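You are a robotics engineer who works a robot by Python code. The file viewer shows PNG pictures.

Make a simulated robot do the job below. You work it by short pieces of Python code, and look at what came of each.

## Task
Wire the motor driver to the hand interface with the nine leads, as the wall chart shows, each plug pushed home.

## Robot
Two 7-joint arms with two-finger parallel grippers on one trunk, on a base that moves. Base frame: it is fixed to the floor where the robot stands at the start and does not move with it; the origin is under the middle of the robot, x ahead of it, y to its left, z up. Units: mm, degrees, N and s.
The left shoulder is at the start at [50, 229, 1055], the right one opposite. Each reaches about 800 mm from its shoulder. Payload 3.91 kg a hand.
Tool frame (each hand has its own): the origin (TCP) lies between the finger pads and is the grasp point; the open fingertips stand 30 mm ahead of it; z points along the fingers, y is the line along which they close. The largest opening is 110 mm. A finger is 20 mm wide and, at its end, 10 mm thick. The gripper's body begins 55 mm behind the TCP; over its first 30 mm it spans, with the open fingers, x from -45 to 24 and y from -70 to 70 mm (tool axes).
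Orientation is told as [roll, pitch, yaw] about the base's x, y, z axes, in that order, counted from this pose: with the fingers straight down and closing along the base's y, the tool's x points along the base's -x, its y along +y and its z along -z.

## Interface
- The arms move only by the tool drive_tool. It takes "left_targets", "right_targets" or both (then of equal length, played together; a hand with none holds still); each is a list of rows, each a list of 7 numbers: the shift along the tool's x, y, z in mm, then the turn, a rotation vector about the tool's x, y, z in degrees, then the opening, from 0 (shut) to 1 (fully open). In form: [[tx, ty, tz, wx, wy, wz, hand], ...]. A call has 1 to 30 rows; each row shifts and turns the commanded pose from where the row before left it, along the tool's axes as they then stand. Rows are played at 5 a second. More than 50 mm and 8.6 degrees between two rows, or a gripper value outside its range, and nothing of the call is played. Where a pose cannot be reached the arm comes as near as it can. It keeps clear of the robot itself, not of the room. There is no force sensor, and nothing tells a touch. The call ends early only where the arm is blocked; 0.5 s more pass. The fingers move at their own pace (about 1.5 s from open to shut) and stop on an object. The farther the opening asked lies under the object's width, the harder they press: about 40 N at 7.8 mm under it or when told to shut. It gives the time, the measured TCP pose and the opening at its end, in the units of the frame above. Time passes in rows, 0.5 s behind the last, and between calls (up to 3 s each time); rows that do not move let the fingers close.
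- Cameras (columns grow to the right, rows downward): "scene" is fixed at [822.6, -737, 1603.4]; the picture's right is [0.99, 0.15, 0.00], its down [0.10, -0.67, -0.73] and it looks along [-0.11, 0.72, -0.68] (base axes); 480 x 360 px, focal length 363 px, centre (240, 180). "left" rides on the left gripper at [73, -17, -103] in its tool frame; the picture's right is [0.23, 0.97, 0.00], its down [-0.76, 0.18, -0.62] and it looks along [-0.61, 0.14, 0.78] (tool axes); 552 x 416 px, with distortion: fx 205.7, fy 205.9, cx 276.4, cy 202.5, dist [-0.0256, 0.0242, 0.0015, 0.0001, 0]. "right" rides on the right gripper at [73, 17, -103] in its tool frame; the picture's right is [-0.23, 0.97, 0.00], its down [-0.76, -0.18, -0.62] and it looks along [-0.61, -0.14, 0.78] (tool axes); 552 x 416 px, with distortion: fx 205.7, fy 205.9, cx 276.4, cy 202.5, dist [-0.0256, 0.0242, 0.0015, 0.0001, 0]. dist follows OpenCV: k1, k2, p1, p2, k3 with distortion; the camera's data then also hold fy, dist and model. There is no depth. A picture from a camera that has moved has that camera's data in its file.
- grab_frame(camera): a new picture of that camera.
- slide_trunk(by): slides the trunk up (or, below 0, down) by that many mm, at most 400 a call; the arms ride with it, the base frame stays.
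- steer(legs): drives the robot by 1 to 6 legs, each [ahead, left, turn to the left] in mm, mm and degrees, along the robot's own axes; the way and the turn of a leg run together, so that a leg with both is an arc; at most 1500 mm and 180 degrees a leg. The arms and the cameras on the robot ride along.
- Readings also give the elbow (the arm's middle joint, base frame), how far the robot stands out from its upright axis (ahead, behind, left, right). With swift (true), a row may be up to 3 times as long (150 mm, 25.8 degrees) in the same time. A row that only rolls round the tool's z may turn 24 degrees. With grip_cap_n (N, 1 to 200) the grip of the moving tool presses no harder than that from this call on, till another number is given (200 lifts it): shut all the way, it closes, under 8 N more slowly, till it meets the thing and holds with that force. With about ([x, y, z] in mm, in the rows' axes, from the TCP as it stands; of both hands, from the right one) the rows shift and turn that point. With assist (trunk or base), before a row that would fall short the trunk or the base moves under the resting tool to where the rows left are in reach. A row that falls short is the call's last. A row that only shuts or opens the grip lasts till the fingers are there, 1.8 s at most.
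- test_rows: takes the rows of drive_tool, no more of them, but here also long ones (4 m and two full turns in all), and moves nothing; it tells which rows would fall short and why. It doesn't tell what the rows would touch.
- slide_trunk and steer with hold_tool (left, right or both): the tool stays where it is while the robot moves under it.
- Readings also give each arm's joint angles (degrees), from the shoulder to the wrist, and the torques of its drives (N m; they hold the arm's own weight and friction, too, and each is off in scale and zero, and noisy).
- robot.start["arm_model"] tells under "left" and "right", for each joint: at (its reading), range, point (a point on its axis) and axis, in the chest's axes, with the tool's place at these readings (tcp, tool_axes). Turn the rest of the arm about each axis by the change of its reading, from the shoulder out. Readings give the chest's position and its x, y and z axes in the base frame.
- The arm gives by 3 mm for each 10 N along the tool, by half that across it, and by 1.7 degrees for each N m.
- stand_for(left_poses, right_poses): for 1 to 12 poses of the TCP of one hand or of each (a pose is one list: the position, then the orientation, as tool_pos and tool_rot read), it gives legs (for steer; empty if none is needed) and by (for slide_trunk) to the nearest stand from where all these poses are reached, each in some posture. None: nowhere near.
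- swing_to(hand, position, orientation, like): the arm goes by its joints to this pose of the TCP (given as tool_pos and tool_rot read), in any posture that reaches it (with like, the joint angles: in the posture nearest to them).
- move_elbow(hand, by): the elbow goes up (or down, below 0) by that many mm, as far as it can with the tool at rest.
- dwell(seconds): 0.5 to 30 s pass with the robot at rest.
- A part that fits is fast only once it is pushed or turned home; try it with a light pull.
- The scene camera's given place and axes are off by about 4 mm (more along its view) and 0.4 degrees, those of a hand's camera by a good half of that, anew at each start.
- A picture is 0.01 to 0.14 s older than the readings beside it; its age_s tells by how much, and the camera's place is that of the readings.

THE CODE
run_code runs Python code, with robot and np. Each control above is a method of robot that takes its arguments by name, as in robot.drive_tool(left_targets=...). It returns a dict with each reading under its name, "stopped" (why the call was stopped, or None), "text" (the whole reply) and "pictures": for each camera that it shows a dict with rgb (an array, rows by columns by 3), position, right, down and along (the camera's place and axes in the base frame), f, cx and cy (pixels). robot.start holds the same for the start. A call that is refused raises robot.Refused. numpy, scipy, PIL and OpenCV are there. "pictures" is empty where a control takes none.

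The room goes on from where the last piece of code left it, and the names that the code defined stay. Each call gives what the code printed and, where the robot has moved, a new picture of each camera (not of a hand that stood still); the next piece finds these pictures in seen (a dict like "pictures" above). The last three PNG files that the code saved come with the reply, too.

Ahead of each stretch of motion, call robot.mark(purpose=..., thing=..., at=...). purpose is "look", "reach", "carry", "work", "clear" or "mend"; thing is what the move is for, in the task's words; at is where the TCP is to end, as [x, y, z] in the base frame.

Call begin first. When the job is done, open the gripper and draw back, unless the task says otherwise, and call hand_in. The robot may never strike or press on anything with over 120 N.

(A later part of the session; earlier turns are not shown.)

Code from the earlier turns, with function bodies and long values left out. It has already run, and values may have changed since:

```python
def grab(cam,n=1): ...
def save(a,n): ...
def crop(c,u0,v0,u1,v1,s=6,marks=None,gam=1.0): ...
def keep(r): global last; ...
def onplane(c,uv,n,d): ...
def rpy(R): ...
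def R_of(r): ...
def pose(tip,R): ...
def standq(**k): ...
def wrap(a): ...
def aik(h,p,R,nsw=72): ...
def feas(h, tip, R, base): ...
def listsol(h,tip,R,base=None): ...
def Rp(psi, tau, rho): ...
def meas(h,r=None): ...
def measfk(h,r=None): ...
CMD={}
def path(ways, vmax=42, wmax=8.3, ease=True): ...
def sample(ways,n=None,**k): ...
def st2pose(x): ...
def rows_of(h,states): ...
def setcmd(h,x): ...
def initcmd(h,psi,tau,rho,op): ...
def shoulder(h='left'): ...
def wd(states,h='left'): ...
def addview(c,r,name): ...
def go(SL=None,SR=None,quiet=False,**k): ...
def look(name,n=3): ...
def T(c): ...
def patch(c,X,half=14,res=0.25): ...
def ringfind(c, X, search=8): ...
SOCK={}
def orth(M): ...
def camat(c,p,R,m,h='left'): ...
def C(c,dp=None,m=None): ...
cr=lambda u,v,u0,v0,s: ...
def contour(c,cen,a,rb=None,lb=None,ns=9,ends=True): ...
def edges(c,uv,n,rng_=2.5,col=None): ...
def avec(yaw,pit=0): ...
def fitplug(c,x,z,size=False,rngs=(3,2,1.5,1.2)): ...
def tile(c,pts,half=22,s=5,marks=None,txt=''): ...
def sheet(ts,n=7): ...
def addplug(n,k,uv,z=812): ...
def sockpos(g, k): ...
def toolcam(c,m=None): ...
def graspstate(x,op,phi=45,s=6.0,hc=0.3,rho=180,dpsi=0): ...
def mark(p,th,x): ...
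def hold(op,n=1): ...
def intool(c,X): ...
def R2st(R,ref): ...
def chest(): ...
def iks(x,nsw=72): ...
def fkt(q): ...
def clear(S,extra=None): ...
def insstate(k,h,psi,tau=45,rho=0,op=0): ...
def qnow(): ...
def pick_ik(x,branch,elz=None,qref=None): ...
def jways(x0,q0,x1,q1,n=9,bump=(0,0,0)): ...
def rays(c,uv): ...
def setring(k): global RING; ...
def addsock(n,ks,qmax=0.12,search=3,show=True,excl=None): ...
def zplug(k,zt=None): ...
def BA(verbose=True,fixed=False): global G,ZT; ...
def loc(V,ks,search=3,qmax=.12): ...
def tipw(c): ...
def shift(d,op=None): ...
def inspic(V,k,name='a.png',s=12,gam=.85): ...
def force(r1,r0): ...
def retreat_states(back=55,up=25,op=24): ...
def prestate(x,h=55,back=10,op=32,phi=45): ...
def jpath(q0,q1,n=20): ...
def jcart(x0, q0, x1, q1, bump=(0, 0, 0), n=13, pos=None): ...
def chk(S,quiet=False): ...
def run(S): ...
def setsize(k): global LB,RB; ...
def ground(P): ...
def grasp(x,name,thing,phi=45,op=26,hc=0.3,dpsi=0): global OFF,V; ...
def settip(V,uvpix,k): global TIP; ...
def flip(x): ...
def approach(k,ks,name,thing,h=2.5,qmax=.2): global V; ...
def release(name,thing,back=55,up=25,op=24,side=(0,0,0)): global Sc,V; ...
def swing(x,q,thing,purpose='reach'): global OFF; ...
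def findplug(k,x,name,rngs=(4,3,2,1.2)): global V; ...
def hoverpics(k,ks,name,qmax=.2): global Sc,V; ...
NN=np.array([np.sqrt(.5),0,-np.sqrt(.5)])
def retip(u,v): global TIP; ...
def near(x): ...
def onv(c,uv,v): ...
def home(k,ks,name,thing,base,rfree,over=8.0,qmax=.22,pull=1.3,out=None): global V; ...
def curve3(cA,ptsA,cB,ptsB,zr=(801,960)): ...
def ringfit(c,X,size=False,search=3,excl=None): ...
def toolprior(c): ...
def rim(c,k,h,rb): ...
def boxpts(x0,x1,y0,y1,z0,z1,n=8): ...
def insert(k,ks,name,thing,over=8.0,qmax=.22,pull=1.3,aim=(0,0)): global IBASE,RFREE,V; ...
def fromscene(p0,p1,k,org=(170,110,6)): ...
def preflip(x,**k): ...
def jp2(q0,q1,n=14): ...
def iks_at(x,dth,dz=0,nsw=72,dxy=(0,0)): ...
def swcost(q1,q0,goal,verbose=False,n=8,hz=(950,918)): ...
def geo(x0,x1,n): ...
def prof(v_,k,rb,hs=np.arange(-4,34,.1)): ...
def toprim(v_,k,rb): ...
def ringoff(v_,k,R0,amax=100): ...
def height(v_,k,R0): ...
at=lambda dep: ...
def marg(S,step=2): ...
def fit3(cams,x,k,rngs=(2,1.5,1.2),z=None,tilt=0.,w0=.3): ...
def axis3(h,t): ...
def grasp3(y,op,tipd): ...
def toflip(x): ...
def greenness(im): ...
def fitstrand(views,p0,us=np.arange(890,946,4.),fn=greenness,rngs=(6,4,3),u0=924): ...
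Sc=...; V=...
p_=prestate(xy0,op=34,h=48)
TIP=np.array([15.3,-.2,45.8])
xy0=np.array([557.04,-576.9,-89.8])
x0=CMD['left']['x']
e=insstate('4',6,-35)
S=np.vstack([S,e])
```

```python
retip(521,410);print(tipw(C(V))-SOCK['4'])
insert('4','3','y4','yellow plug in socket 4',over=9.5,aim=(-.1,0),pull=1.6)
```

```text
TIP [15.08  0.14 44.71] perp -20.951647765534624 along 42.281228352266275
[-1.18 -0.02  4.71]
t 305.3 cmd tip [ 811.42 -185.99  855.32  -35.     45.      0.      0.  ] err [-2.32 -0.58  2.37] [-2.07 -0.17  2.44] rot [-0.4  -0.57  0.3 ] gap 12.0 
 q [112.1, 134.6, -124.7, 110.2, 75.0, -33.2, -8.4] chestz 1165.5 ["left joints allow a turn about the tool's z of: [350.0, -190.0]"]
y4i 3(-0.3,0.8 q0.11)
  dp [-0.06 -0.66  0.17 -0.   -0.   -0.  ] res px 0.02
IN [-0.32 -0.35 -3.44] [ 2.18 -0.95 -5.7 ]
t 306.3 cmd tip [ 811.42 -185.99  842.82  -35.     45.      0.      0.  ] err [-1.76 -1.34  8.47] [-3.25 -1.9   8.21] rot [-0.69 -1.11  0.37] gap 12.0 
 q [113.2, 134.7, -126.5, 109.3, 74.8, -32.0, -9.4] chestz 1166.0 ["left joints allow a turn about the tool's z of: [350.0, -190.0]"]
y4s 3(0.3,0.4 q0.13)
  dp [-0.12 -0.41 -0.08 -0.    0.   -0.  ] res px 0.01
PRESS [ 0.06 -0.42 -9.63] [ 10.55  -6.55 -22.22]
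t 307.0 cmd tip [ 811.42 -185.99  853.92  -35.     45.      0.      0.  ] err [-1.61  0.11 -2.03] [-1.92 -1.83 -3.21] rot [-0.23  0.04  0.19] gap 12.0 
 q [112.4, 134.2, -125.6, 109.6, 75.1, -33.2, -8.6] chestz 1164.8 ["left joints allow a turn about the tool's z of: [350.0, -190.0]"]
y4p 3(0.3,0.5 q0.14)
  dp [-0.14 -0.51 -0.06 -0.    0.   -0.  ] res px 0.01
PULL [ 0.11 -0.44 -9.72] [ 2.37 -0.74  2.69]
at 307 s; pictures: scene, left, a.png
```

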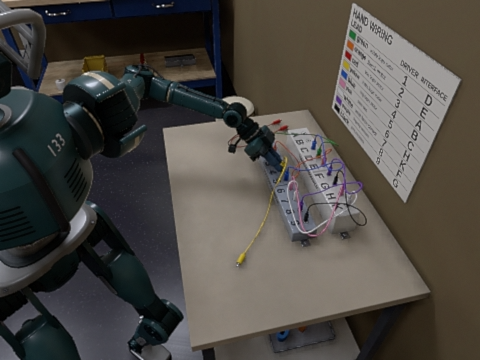

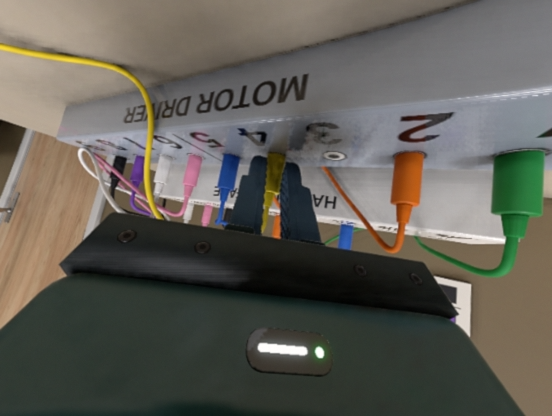

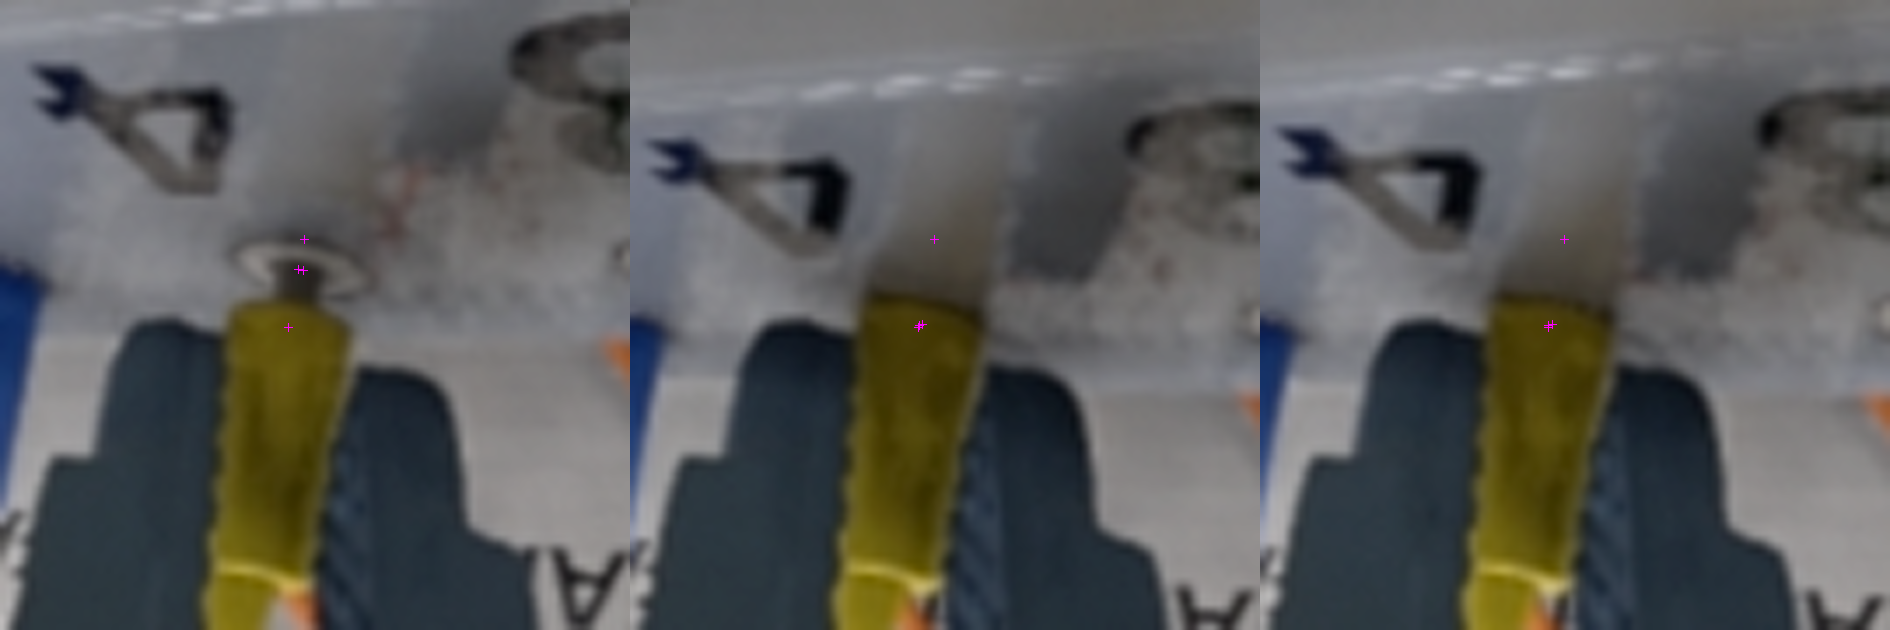

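```python
Vc=look('y4c',5);c=loc(Vc,'3',qmax=.2);zz=crop(Vc,380,132,552,222,9,None,.7)
print([(k,toprim(Vc,k,6.8)) for k in '12'])
A_,B_=retreat_states(50,35,24);ok=chk(np.vstack([A_,B_]))
if ok:
    release('y4r','yellow plug in socket 4',back=50,up=35,op=24)
    c=loc(V,'3AB',qmax=.2);print([(k,toprim(V,k,6.8)) for k in '1245'])
save(zz,'c.png')
```

```text
y4c 3(0.3,0.5 q0.14)
  dp [-0.14 -0.51 -0.06 -0.    0.   -0.  ] res px 0.01
[('1', (np.float64(27.7), np.float64(28.1), np.float64(27.0))), ('2', (np.float64(27.3), np.float64(27.8), np.float64(21.0)))]
5 rows; every row is in reach
t 309.1 cmd tip [ 782.46 -165.71  924.27  -35.     45.      0.     32.  ] err [-0.76  0.6  -0.58] [-1.78  0.69 -1.33] rot [-0.23  0.04 -0.11] gap 31.9 
 q [98.3, 139.4, -108.2, 118.0, 87.0, -37.4, -11.8] chestz 1163.8 ["left joints allow a turn about the tool's z of: [160.0, -180.0]"]
y4r 3(0.5,0.0 q0.05) A(0.0,0.6 q0.11) B(0.1,0.4 q0.09)
  dp [-0.15 -0.26 -0.24  0.04 -0.03 -0.07] res px 0.16
[('1', (np.float64(27.9), np.float64(28.5), np.float64(33.0))), ('2', (np.float64(27.6), np.float64(28.2), np.float64(24.0))), ('4', (np.float64(27.3), np.float64(28.2), np.float64(17.0))), ('5', (np.float64(27.2), np.float64(28.0), np.float64(15.0)))]
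at 309 s; pictures: scene, left, b.png, a.png, c.png
```

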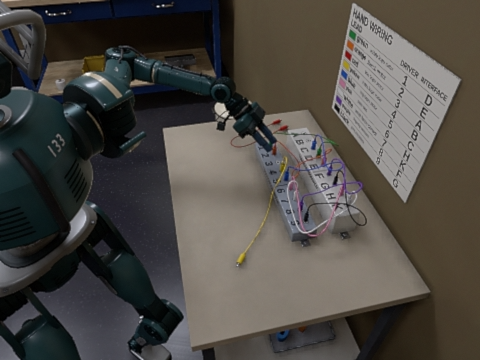

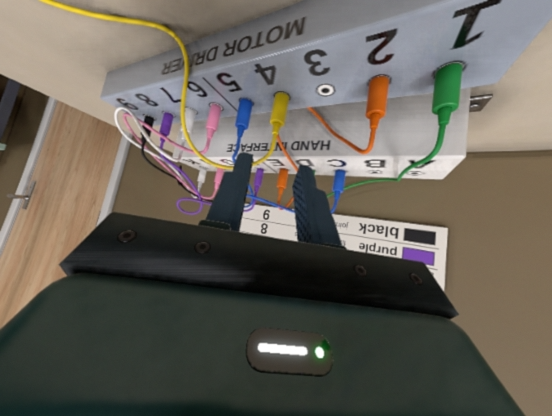

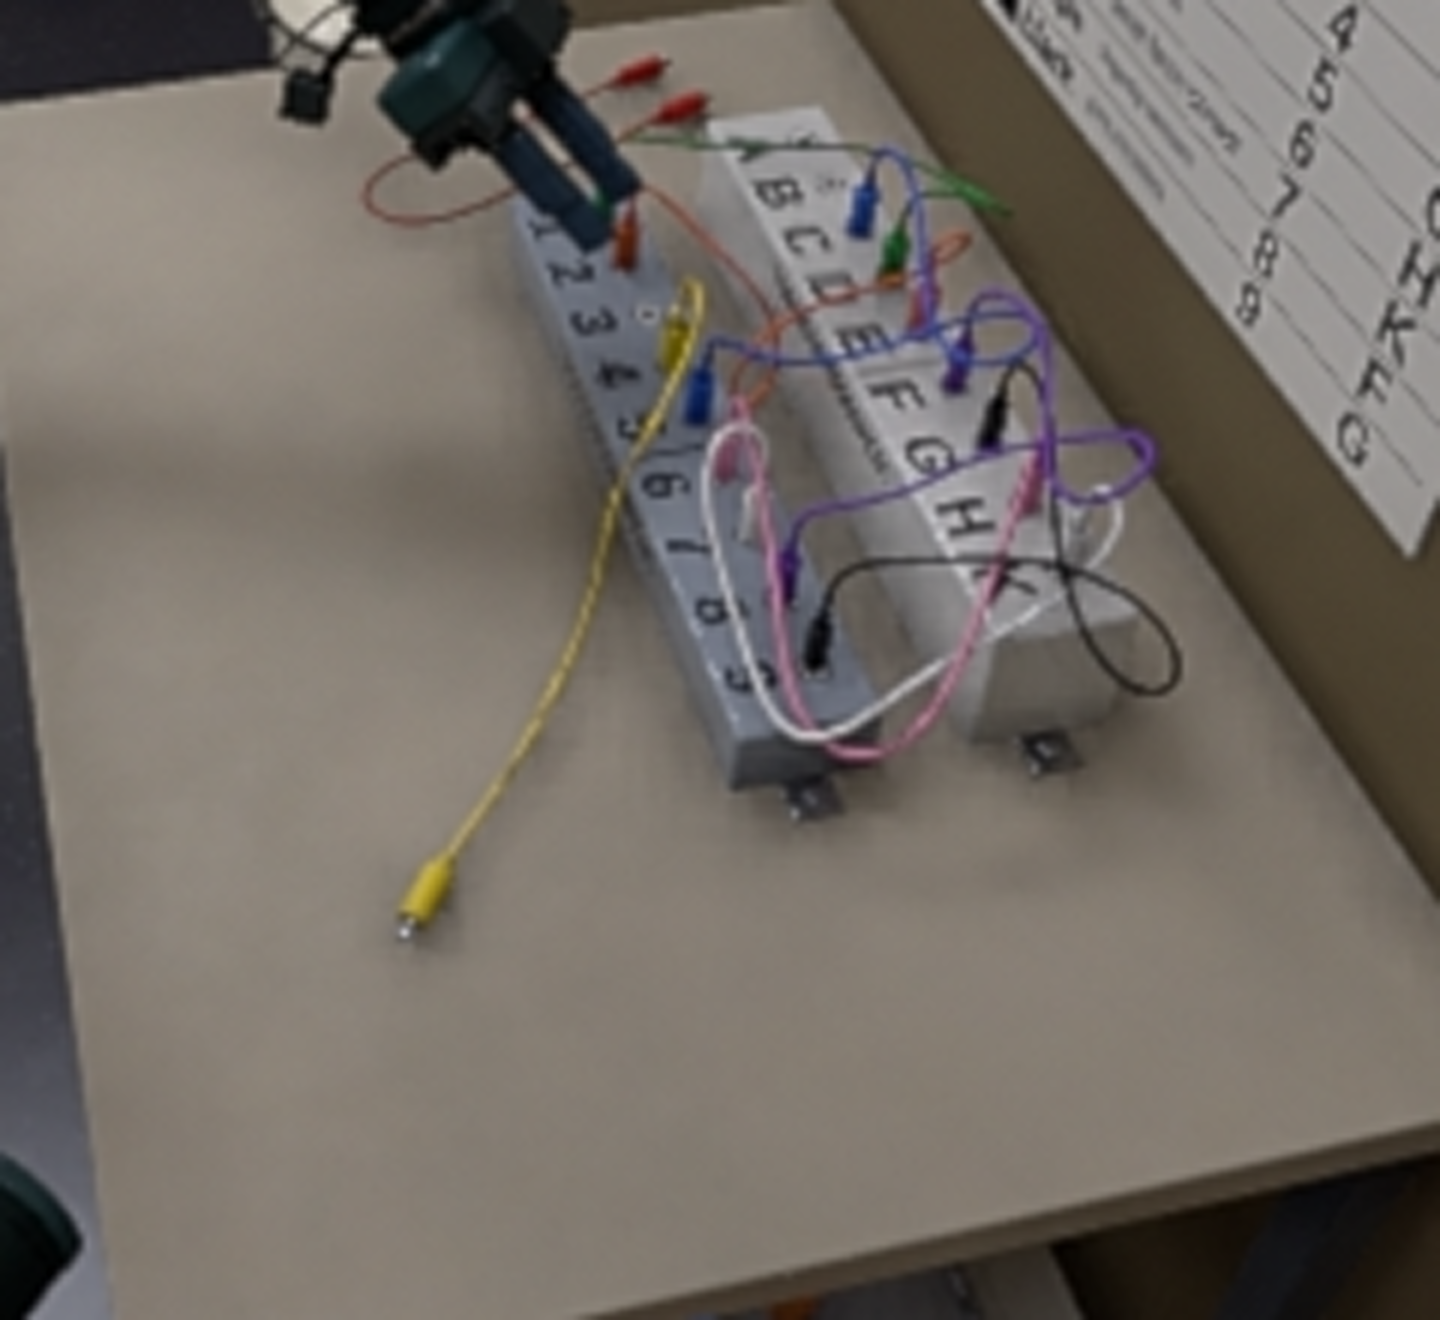

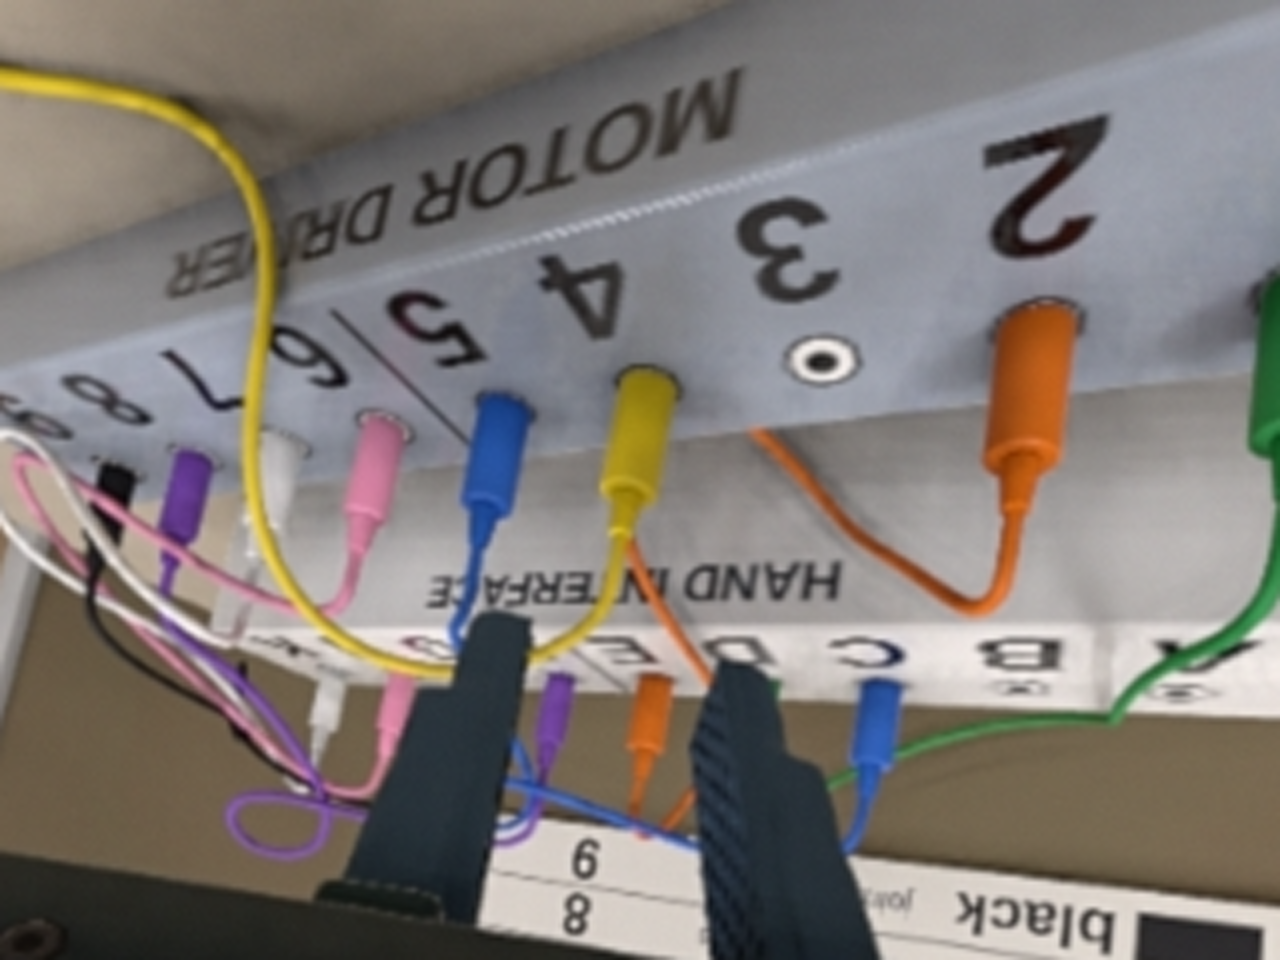

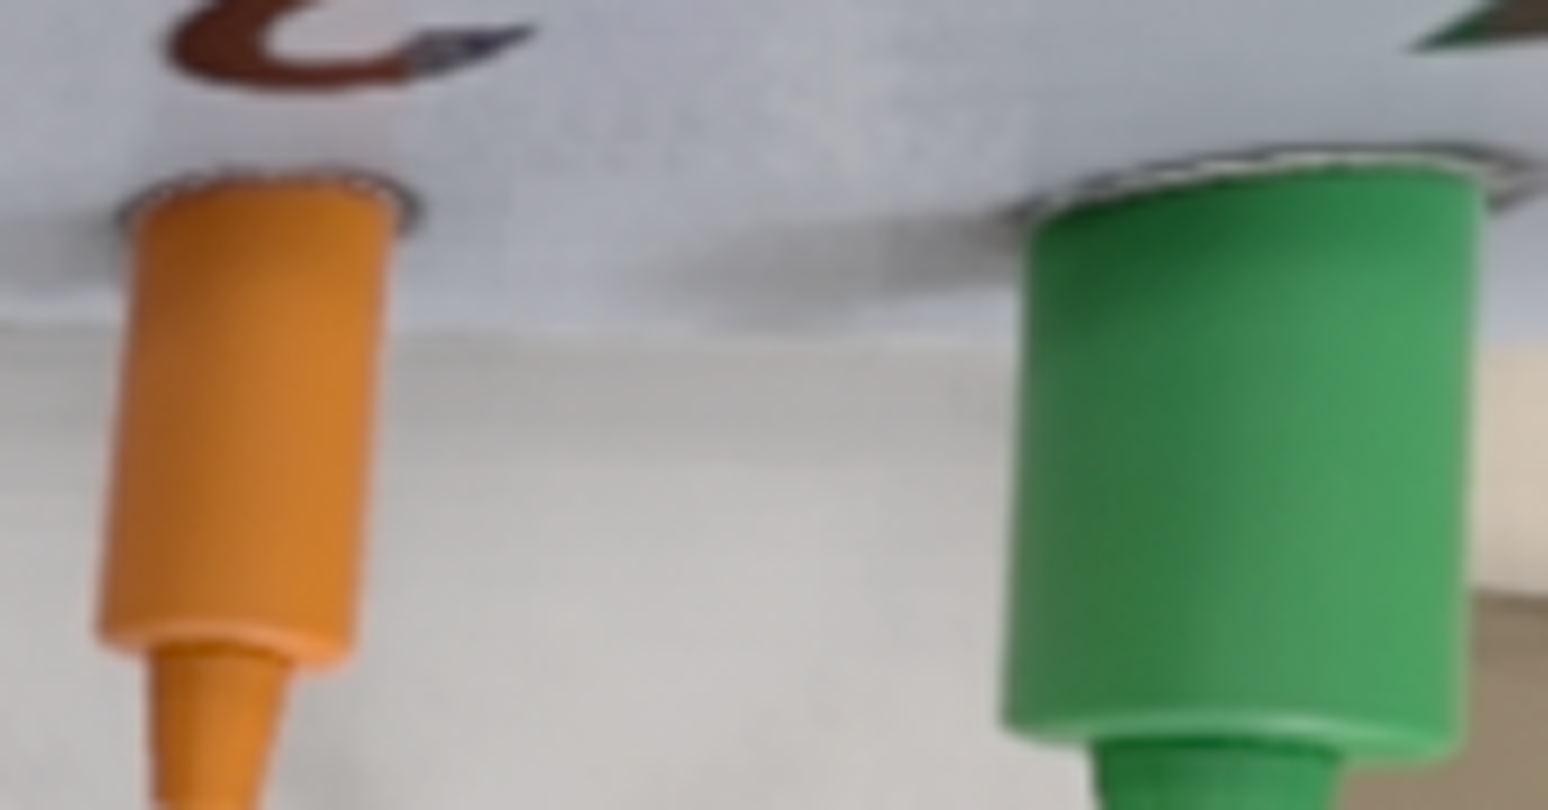

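```python
xy_2=fromscene((412,912),(441,866),'y');setsize('y');xy_2=fitplug(C(Sc),xy_2,zplug('y'),False,(2,1.5,1.2))[0];print(xy_2)
OFF=np.array([-1.,.0,-.2]);p_=preflip(xy_2,op=34,h=55);x0=CMD['left']['x'];print(p_)
S=sample([x0,[722,-260,940,-5,15,0,33],[660,-385,910,28,-22,0,34],p_]);print(clear(S),wd(S))
if chk(np.vstack([S,p_+[-7,-7,-55,0,0,0,0]])):
    mark('reach','second plug of the yellow lead',p_);go(S);xy_2=findplug('y',xy_2,'y2pre',(5,4,3,2,1.2))
```

```text
[ 617.64 -450.65 -124.51]
[ 623.7  -443.29  863.48   55.49  -45.      0.     34.  ]
[83, 99, 101, 134, 136, 136, 135, 131, 124, 117, 109, 101, 91, 80, 68, 55] [320 299 288 286 291 301 315 331 346 360 370 377 380 380 377 373]
17 rows; every row is in reach
t 312.8 cmd tip [ 623.7  -443.29  863.48   55.49  -45.      0.     34.  ] err [-0.4  -0.72 -1.19] [-1.13 -1.1  -0.93] rot [-0.2  -0.12  0.13] gap 32.8 
 q [73.7, 89.9, -102.2, 112.6, 129.6, -44.7, 96.8] chestz 1163.5 ["left joints allow a turn about the tool's z of: [260.0, -70.0]"]
[ 615.18 -454.5  -128.53] 0.17655462598510296 sized [ 615.05 -454.66 -128.74    6.58   26.42] 0.047172387041979486 off [-0.68 -0.75 -0.83]
at 313 s; pictures: scene, left, a.png
```

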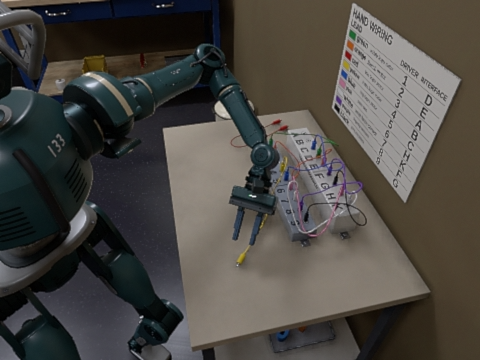

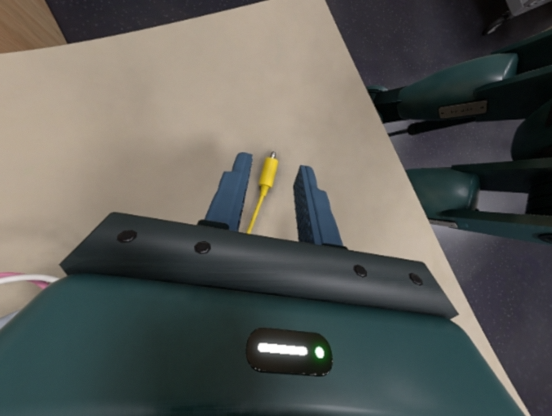

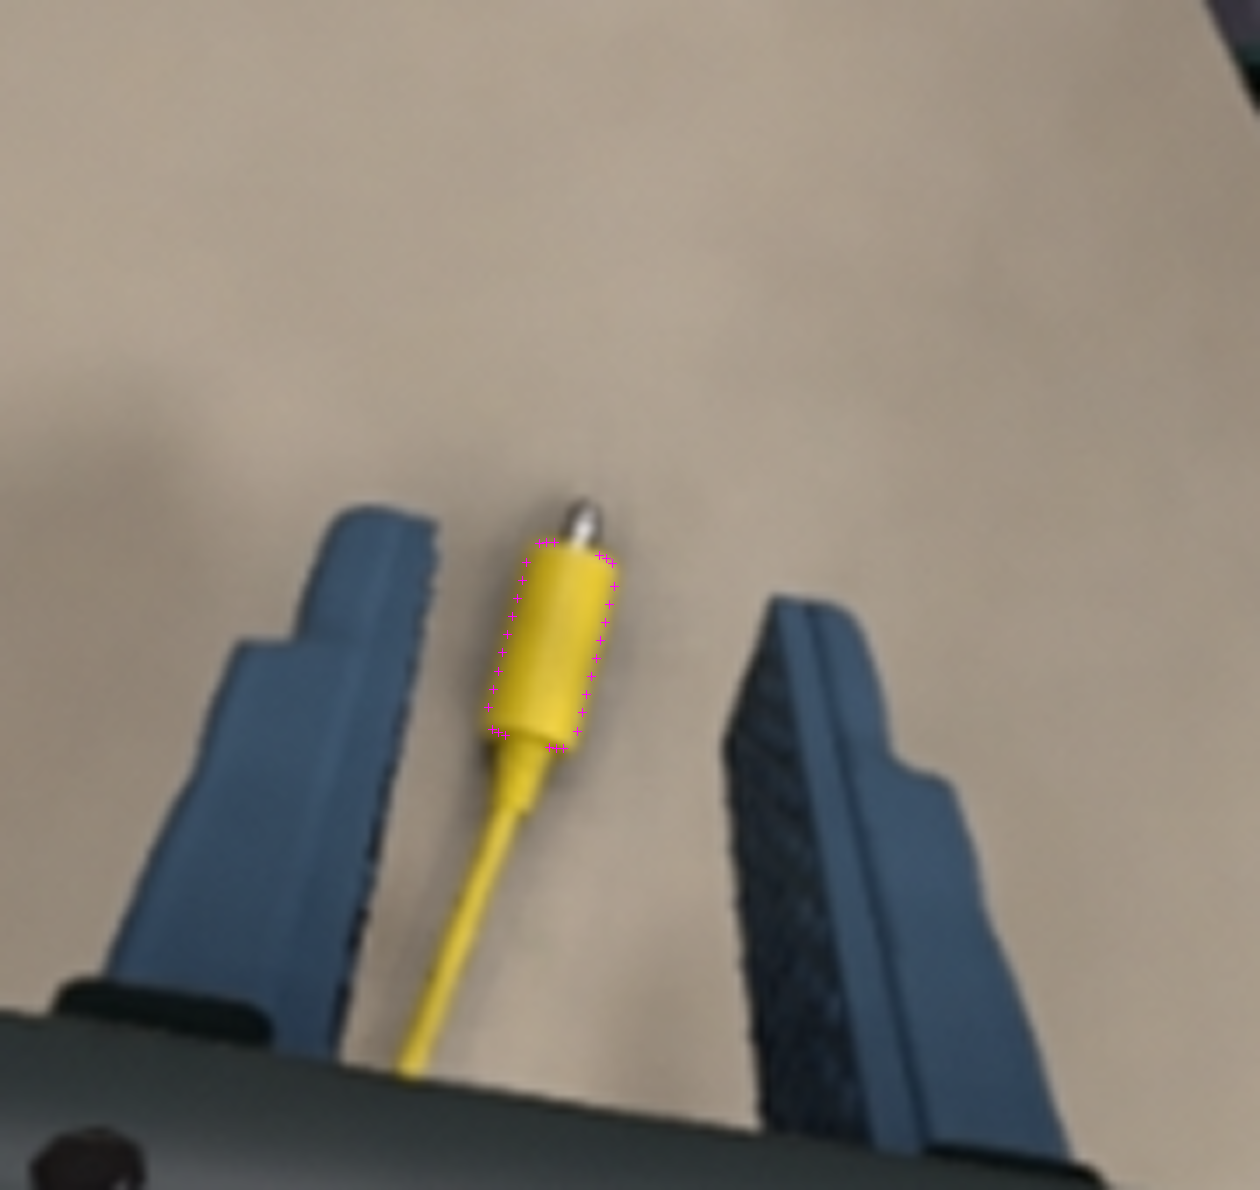

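```python
LP=10.;TIP=np.array([15.3,-.2,45.8]);xy_2=np.array([615.25,-454.4,-128.7])
grasp(xy_2,'y2g','second plug of the yellow lead',op=28,hc=-0.2)
```

```text
5 rows; every row is in reach
t 314.5 cmd tip [ 615.26 -454.49  808.61   51.3   -45.      0.      0.  ] err [-1.28 -0.78 -1.72] [ 0.41 -1.13 -2.  ] rot [-0.24  0.02  0.04] gap 12.7 
 q [67.8, 80.9, -105.6, 104.7, 134.6, -40.4, 85.5] chestz 1168.7 ["left joints allow a turn about the tool's z of: [260.0, -90.0]"]
off [-1.44 -1.04 -1.93]
at 315 s; pictures: scene, left, a.png
```

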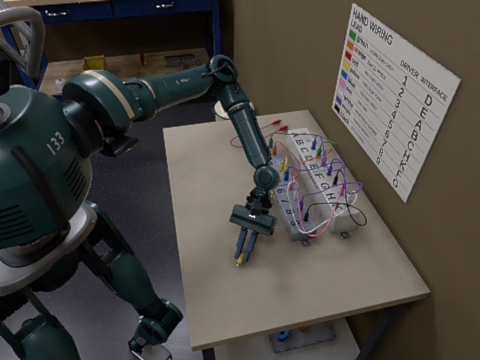

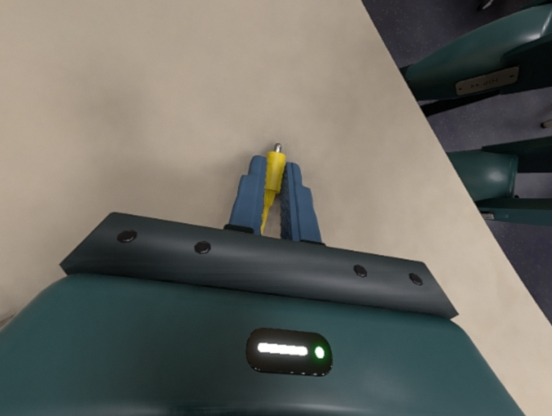

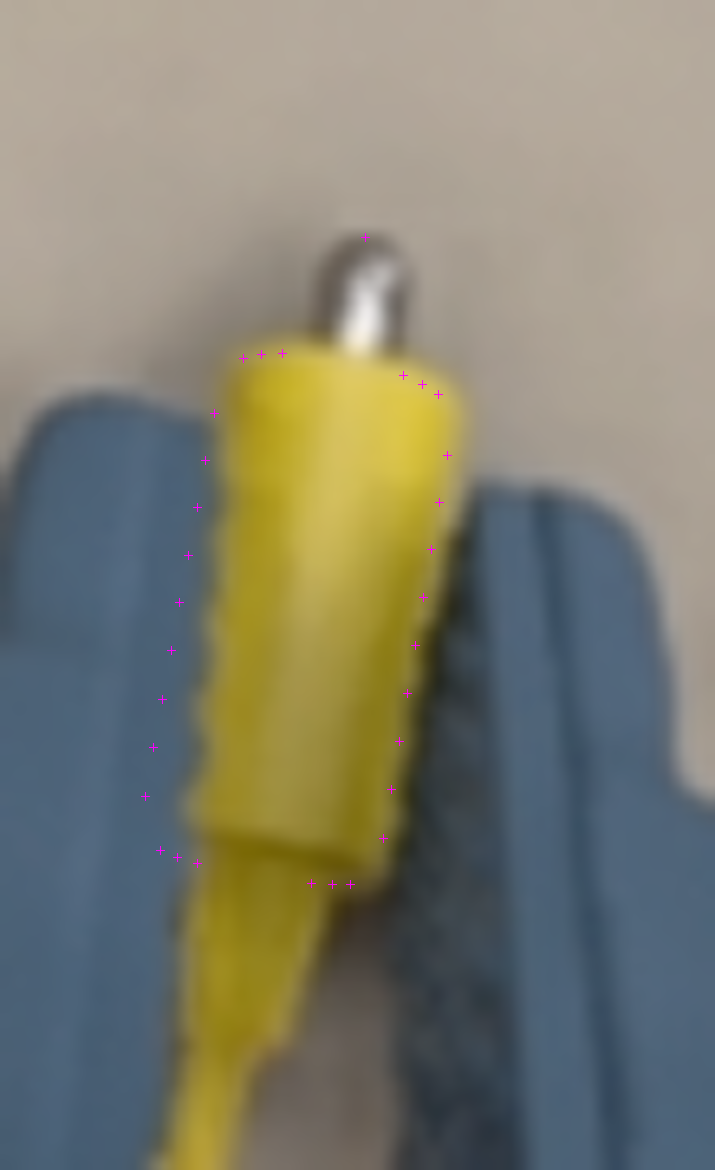

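```python
settip(V,cr(371,232,250,125,13),'y');print(NN@TIP)
x0=CMD['left']['x'];OFF=np.array([-1.0,-.5,.2]);e=insstate('B',6,-55);print(e)
S=sample([x0,x0+[8,8,60,-6,6,0,0],[720,-370,980,8,-4,0,0],[850,-230,1025,-34,33,0,0],[910,-122,990,-52,44,0,0],e+[0,0,42,0,0,0,0],e+[0,0,10,0,0,0,0]]);S=np.vstack([S,e]);print(clear(S,TIP),wd(S))
if chk(S):
    mark('carry','second plug of the yellow lead to socket B',e);run(S);hoverpics('B','AB','yBh')
```

```text
TIP [16.02  0.01 44.94]
-20.44429432714381
[ 925.91 -103.43  903.43  -55.     45.      0.      0.  ]
[40, 76, 102, 121, 136, 148, 158, 167, 174, 161, 149, 155, 160, 163, 154, 136, 109, 91, 57, 16, 6] [386 379 379 382 384 384 382 377 371 364 359 358 363 377 403 437 475 516 546 553 555]
21 rows; every row is in reach
t 319.0 cmd tip [ 925.91 -103.43  903.43  -55.     45.      0.      0.  ] err [-0.28 -0.42 -2.54] [-1.16 -0.49 -0.79] rot [0.04 0.12 0.33] gap 12.7 
 q [130.4, 113.0, -124.8, 57.6, 117.5, -63.7, -69.2] chestz 1167.3 ["left joints allow a turn about the tool's z of: [100.0, -260.0]"]
yBh A(-0.9,2.3 q0.20) B(-1.0,3.7 q0.17)
  dp [-1.61 -0.55  1.8  -0.02  0.01 -0.01] res px 0.17
tip-socket [-1.08 -0.88  5.71] off [-2.1  -1.43 -0.07]
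at 319 s; pictures: scene, left, a.png, b.png
```

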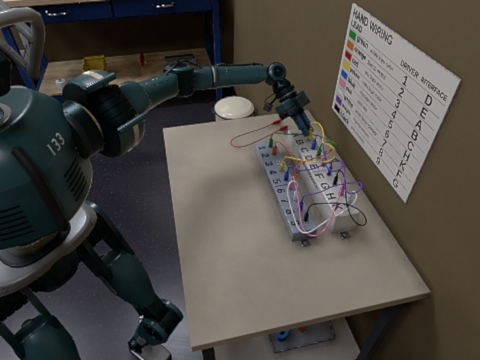

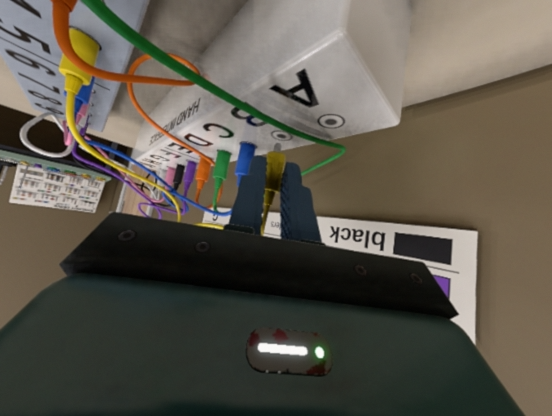

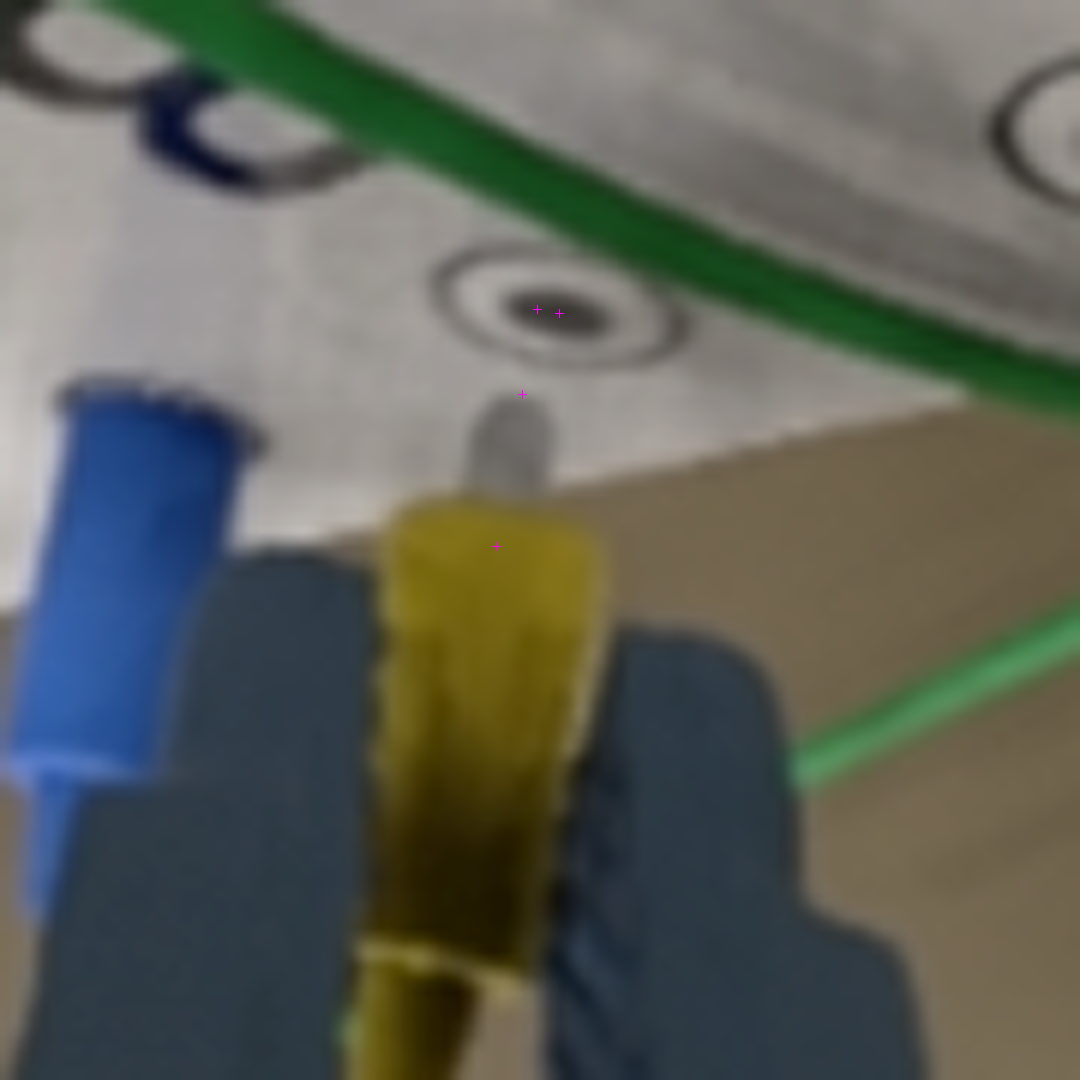

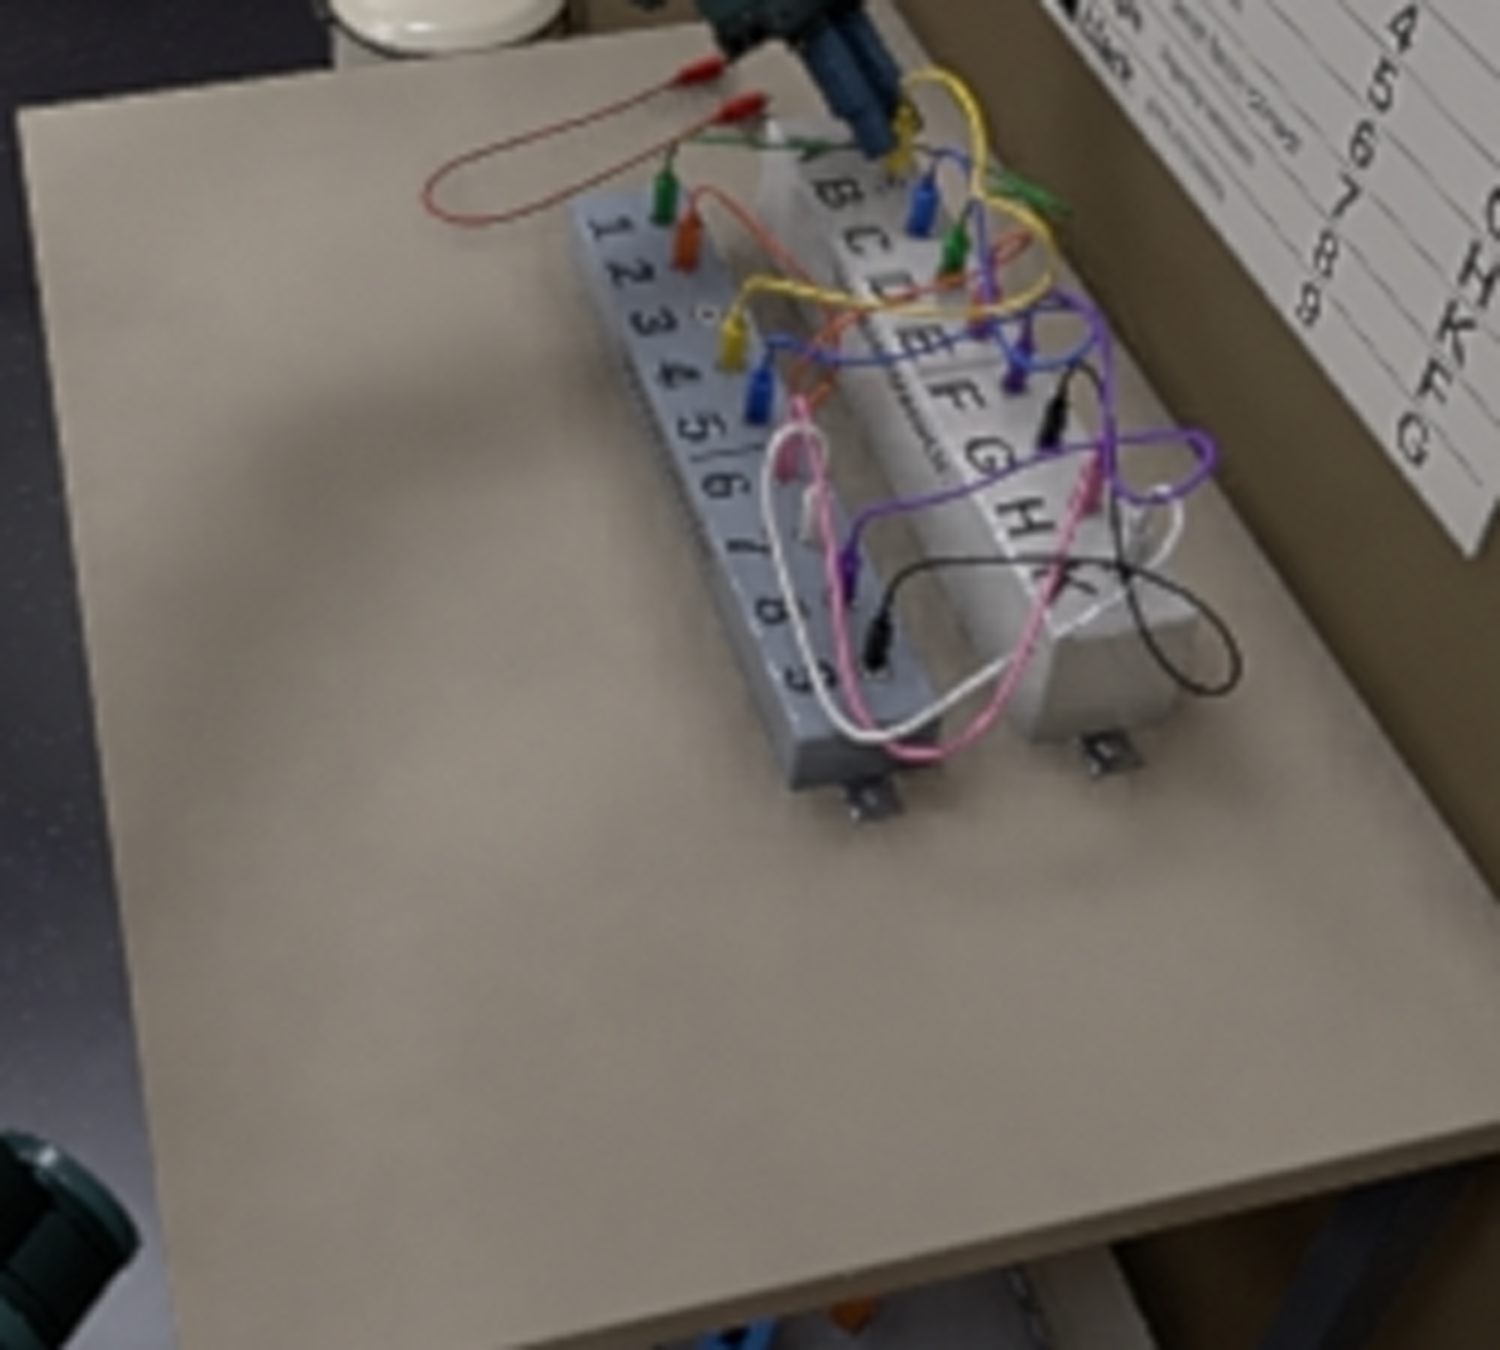

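```python
retip(520,393);print(tipw(C(V))-SOCK['B'])
insert('B','A','yB','yellow plug in socket B',over=9.5,aim=(-.2,-.2),pull=1.8,qmax=.3)
```

```text
TIP [16.05 -0.15 44.96] perp -20.444294327143805 along 43.13985849491761
[-1.22 -0.97  5.67]
t 320.1 cmd tip [ 926.93 -102.66  890.75  -55.     45.      0.      0.  ] err [-1.3  -0.11  2.13] [-1.74  0.18  2.34] rot [-0.24  0.   -0.04] gap 12.7 
 q [132.5, 112.7, -128.0, 55.6, 118.8, -63.2, -71.3] chestz 1167.3 ["left joints allow a turn about the tool's z of: [100.0, -260.0]"]
yBi A(-1.0,0.7 q0.21)
  dp [ 0.2  -0.13  0.5   0.   -0.   -0.  ] res px 0.01
IN [ 0.14 -0.31 -4.04] [ 2.83 -1.61 -6.47]
t 321.1 cmd tip [ 926.93 -102.66  878.25  -55.     45.      0.      0.  ] err [-2.19 -0.19  9.33] [-2.49 -0.1   8.62] rot [-0.53 -0.63  0.31] gap 12.7 
 q [134.2, 113.0, -130.1, 54.5, 119.9, -62.7, -73.0] chestz 1167.4 ["left joints allow a turn about the tool's z of: [100.0, -260.0]"]
yBs A(-0.2,1.4 q0.25)
  dp [-0.41 -0.92  0.31 -0.    0.    0.  ] res px 0.02
PRESS [-0.    0.01 -9.65] [  5.76  -4.27 -17.38]
t 321.8 cmd tip [ 926.93 -102.66  889.55  -55.     45.      0.      0.  ] err [-0.18 -1.63 -1.27] [-1.25 -0.89 -2.38] rot [-0.16  0.06  0.16] gap 12.7 
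 q [132.8, 112.9, -128.7, 55.5, 118.9, -63.0, -71.6] chestz 1166.6 ["left joints allow a turn about the tool's z of: [100.0, -260.0]"]
yBp A(1.9,-0.4 q0.22)
  dp [-0.72 -0.45 -0.65 -0.    0.    0.  ] res px 0.02
PULL [ 0.11 -0.25 -9.53] [1.12 0.65 1.85]
at 322 s; pictures: scene, left, a.png
```

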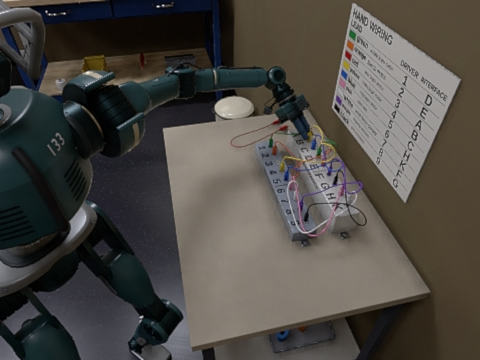

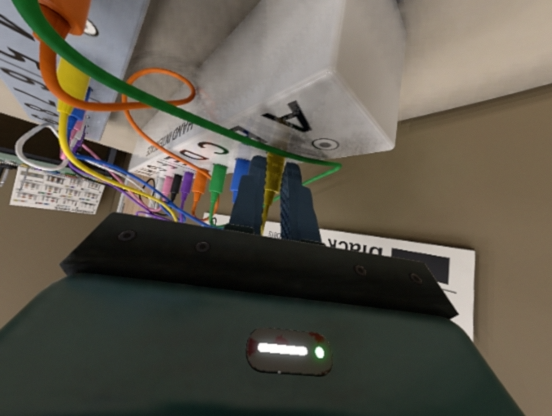

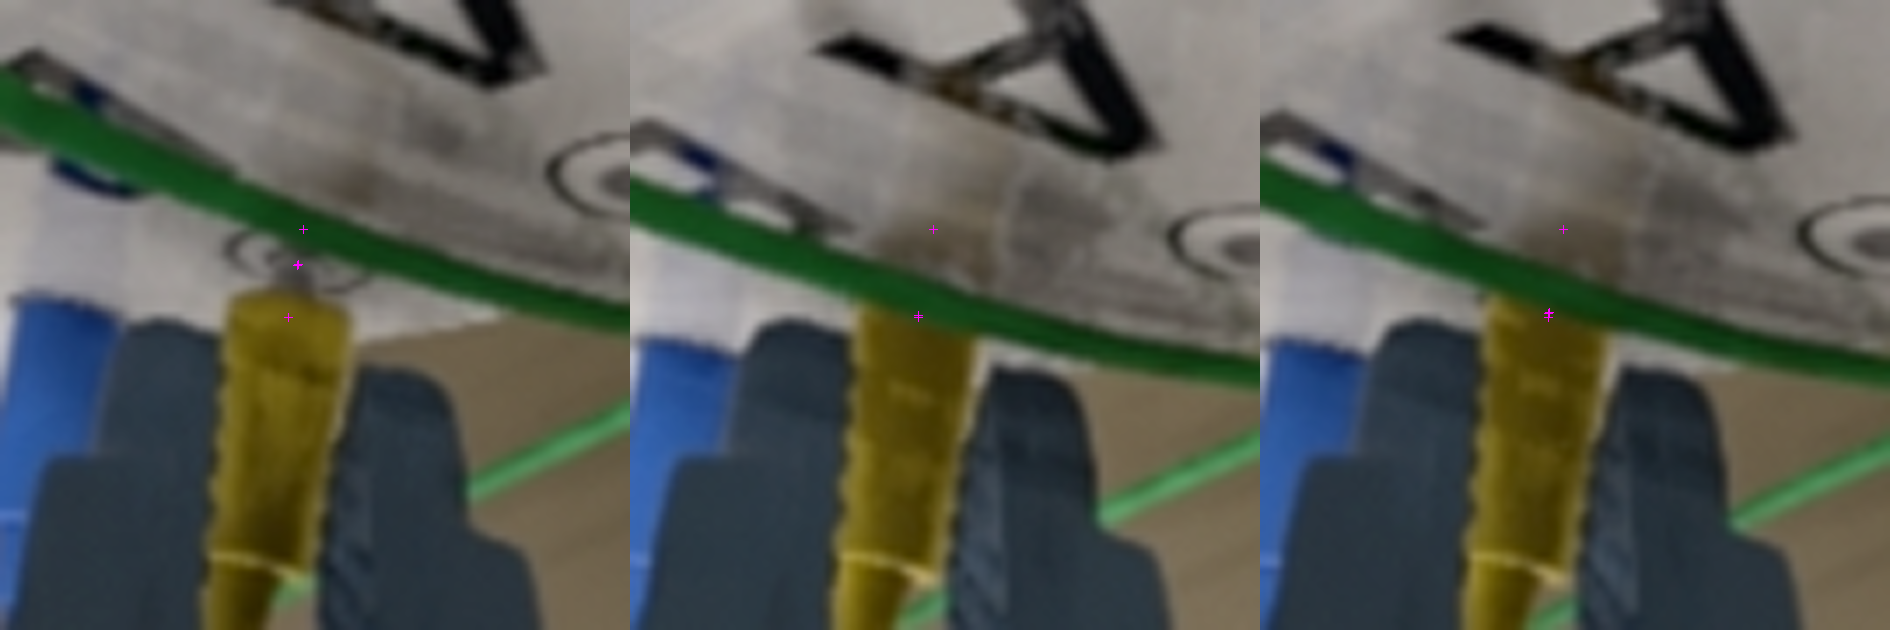

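```python
import inspect
A_,B_=retreat_states(55,35,24);S=np.vstack([A_,B_]);chk(S);print(S)
V=look('yBh',2);Sc=grab('scene',2);save(crop(Sc,170,110,410,330,6),'b.png');save(crop(V,120,0,440,300,4),'a.png')
```

```text
5 rows; every row is in reach
[[ 926.93 -102.66  889.55  -55.     45.      0.     24.  ]
 [ 919.63  -92.24  902.28  -55.     45.      0.     24.  ]
 [ 914.62  -85.09  922.67  -55.     45.      0.     26.67]
 [ 909.62  -77.95  943.06  -55.     45.      0.     29.33]
 [ 904.62  -70.81  963.44  -55.     45.      0.     32.  ]]
at 322 s; pictures: scene, b.png, a.png
```

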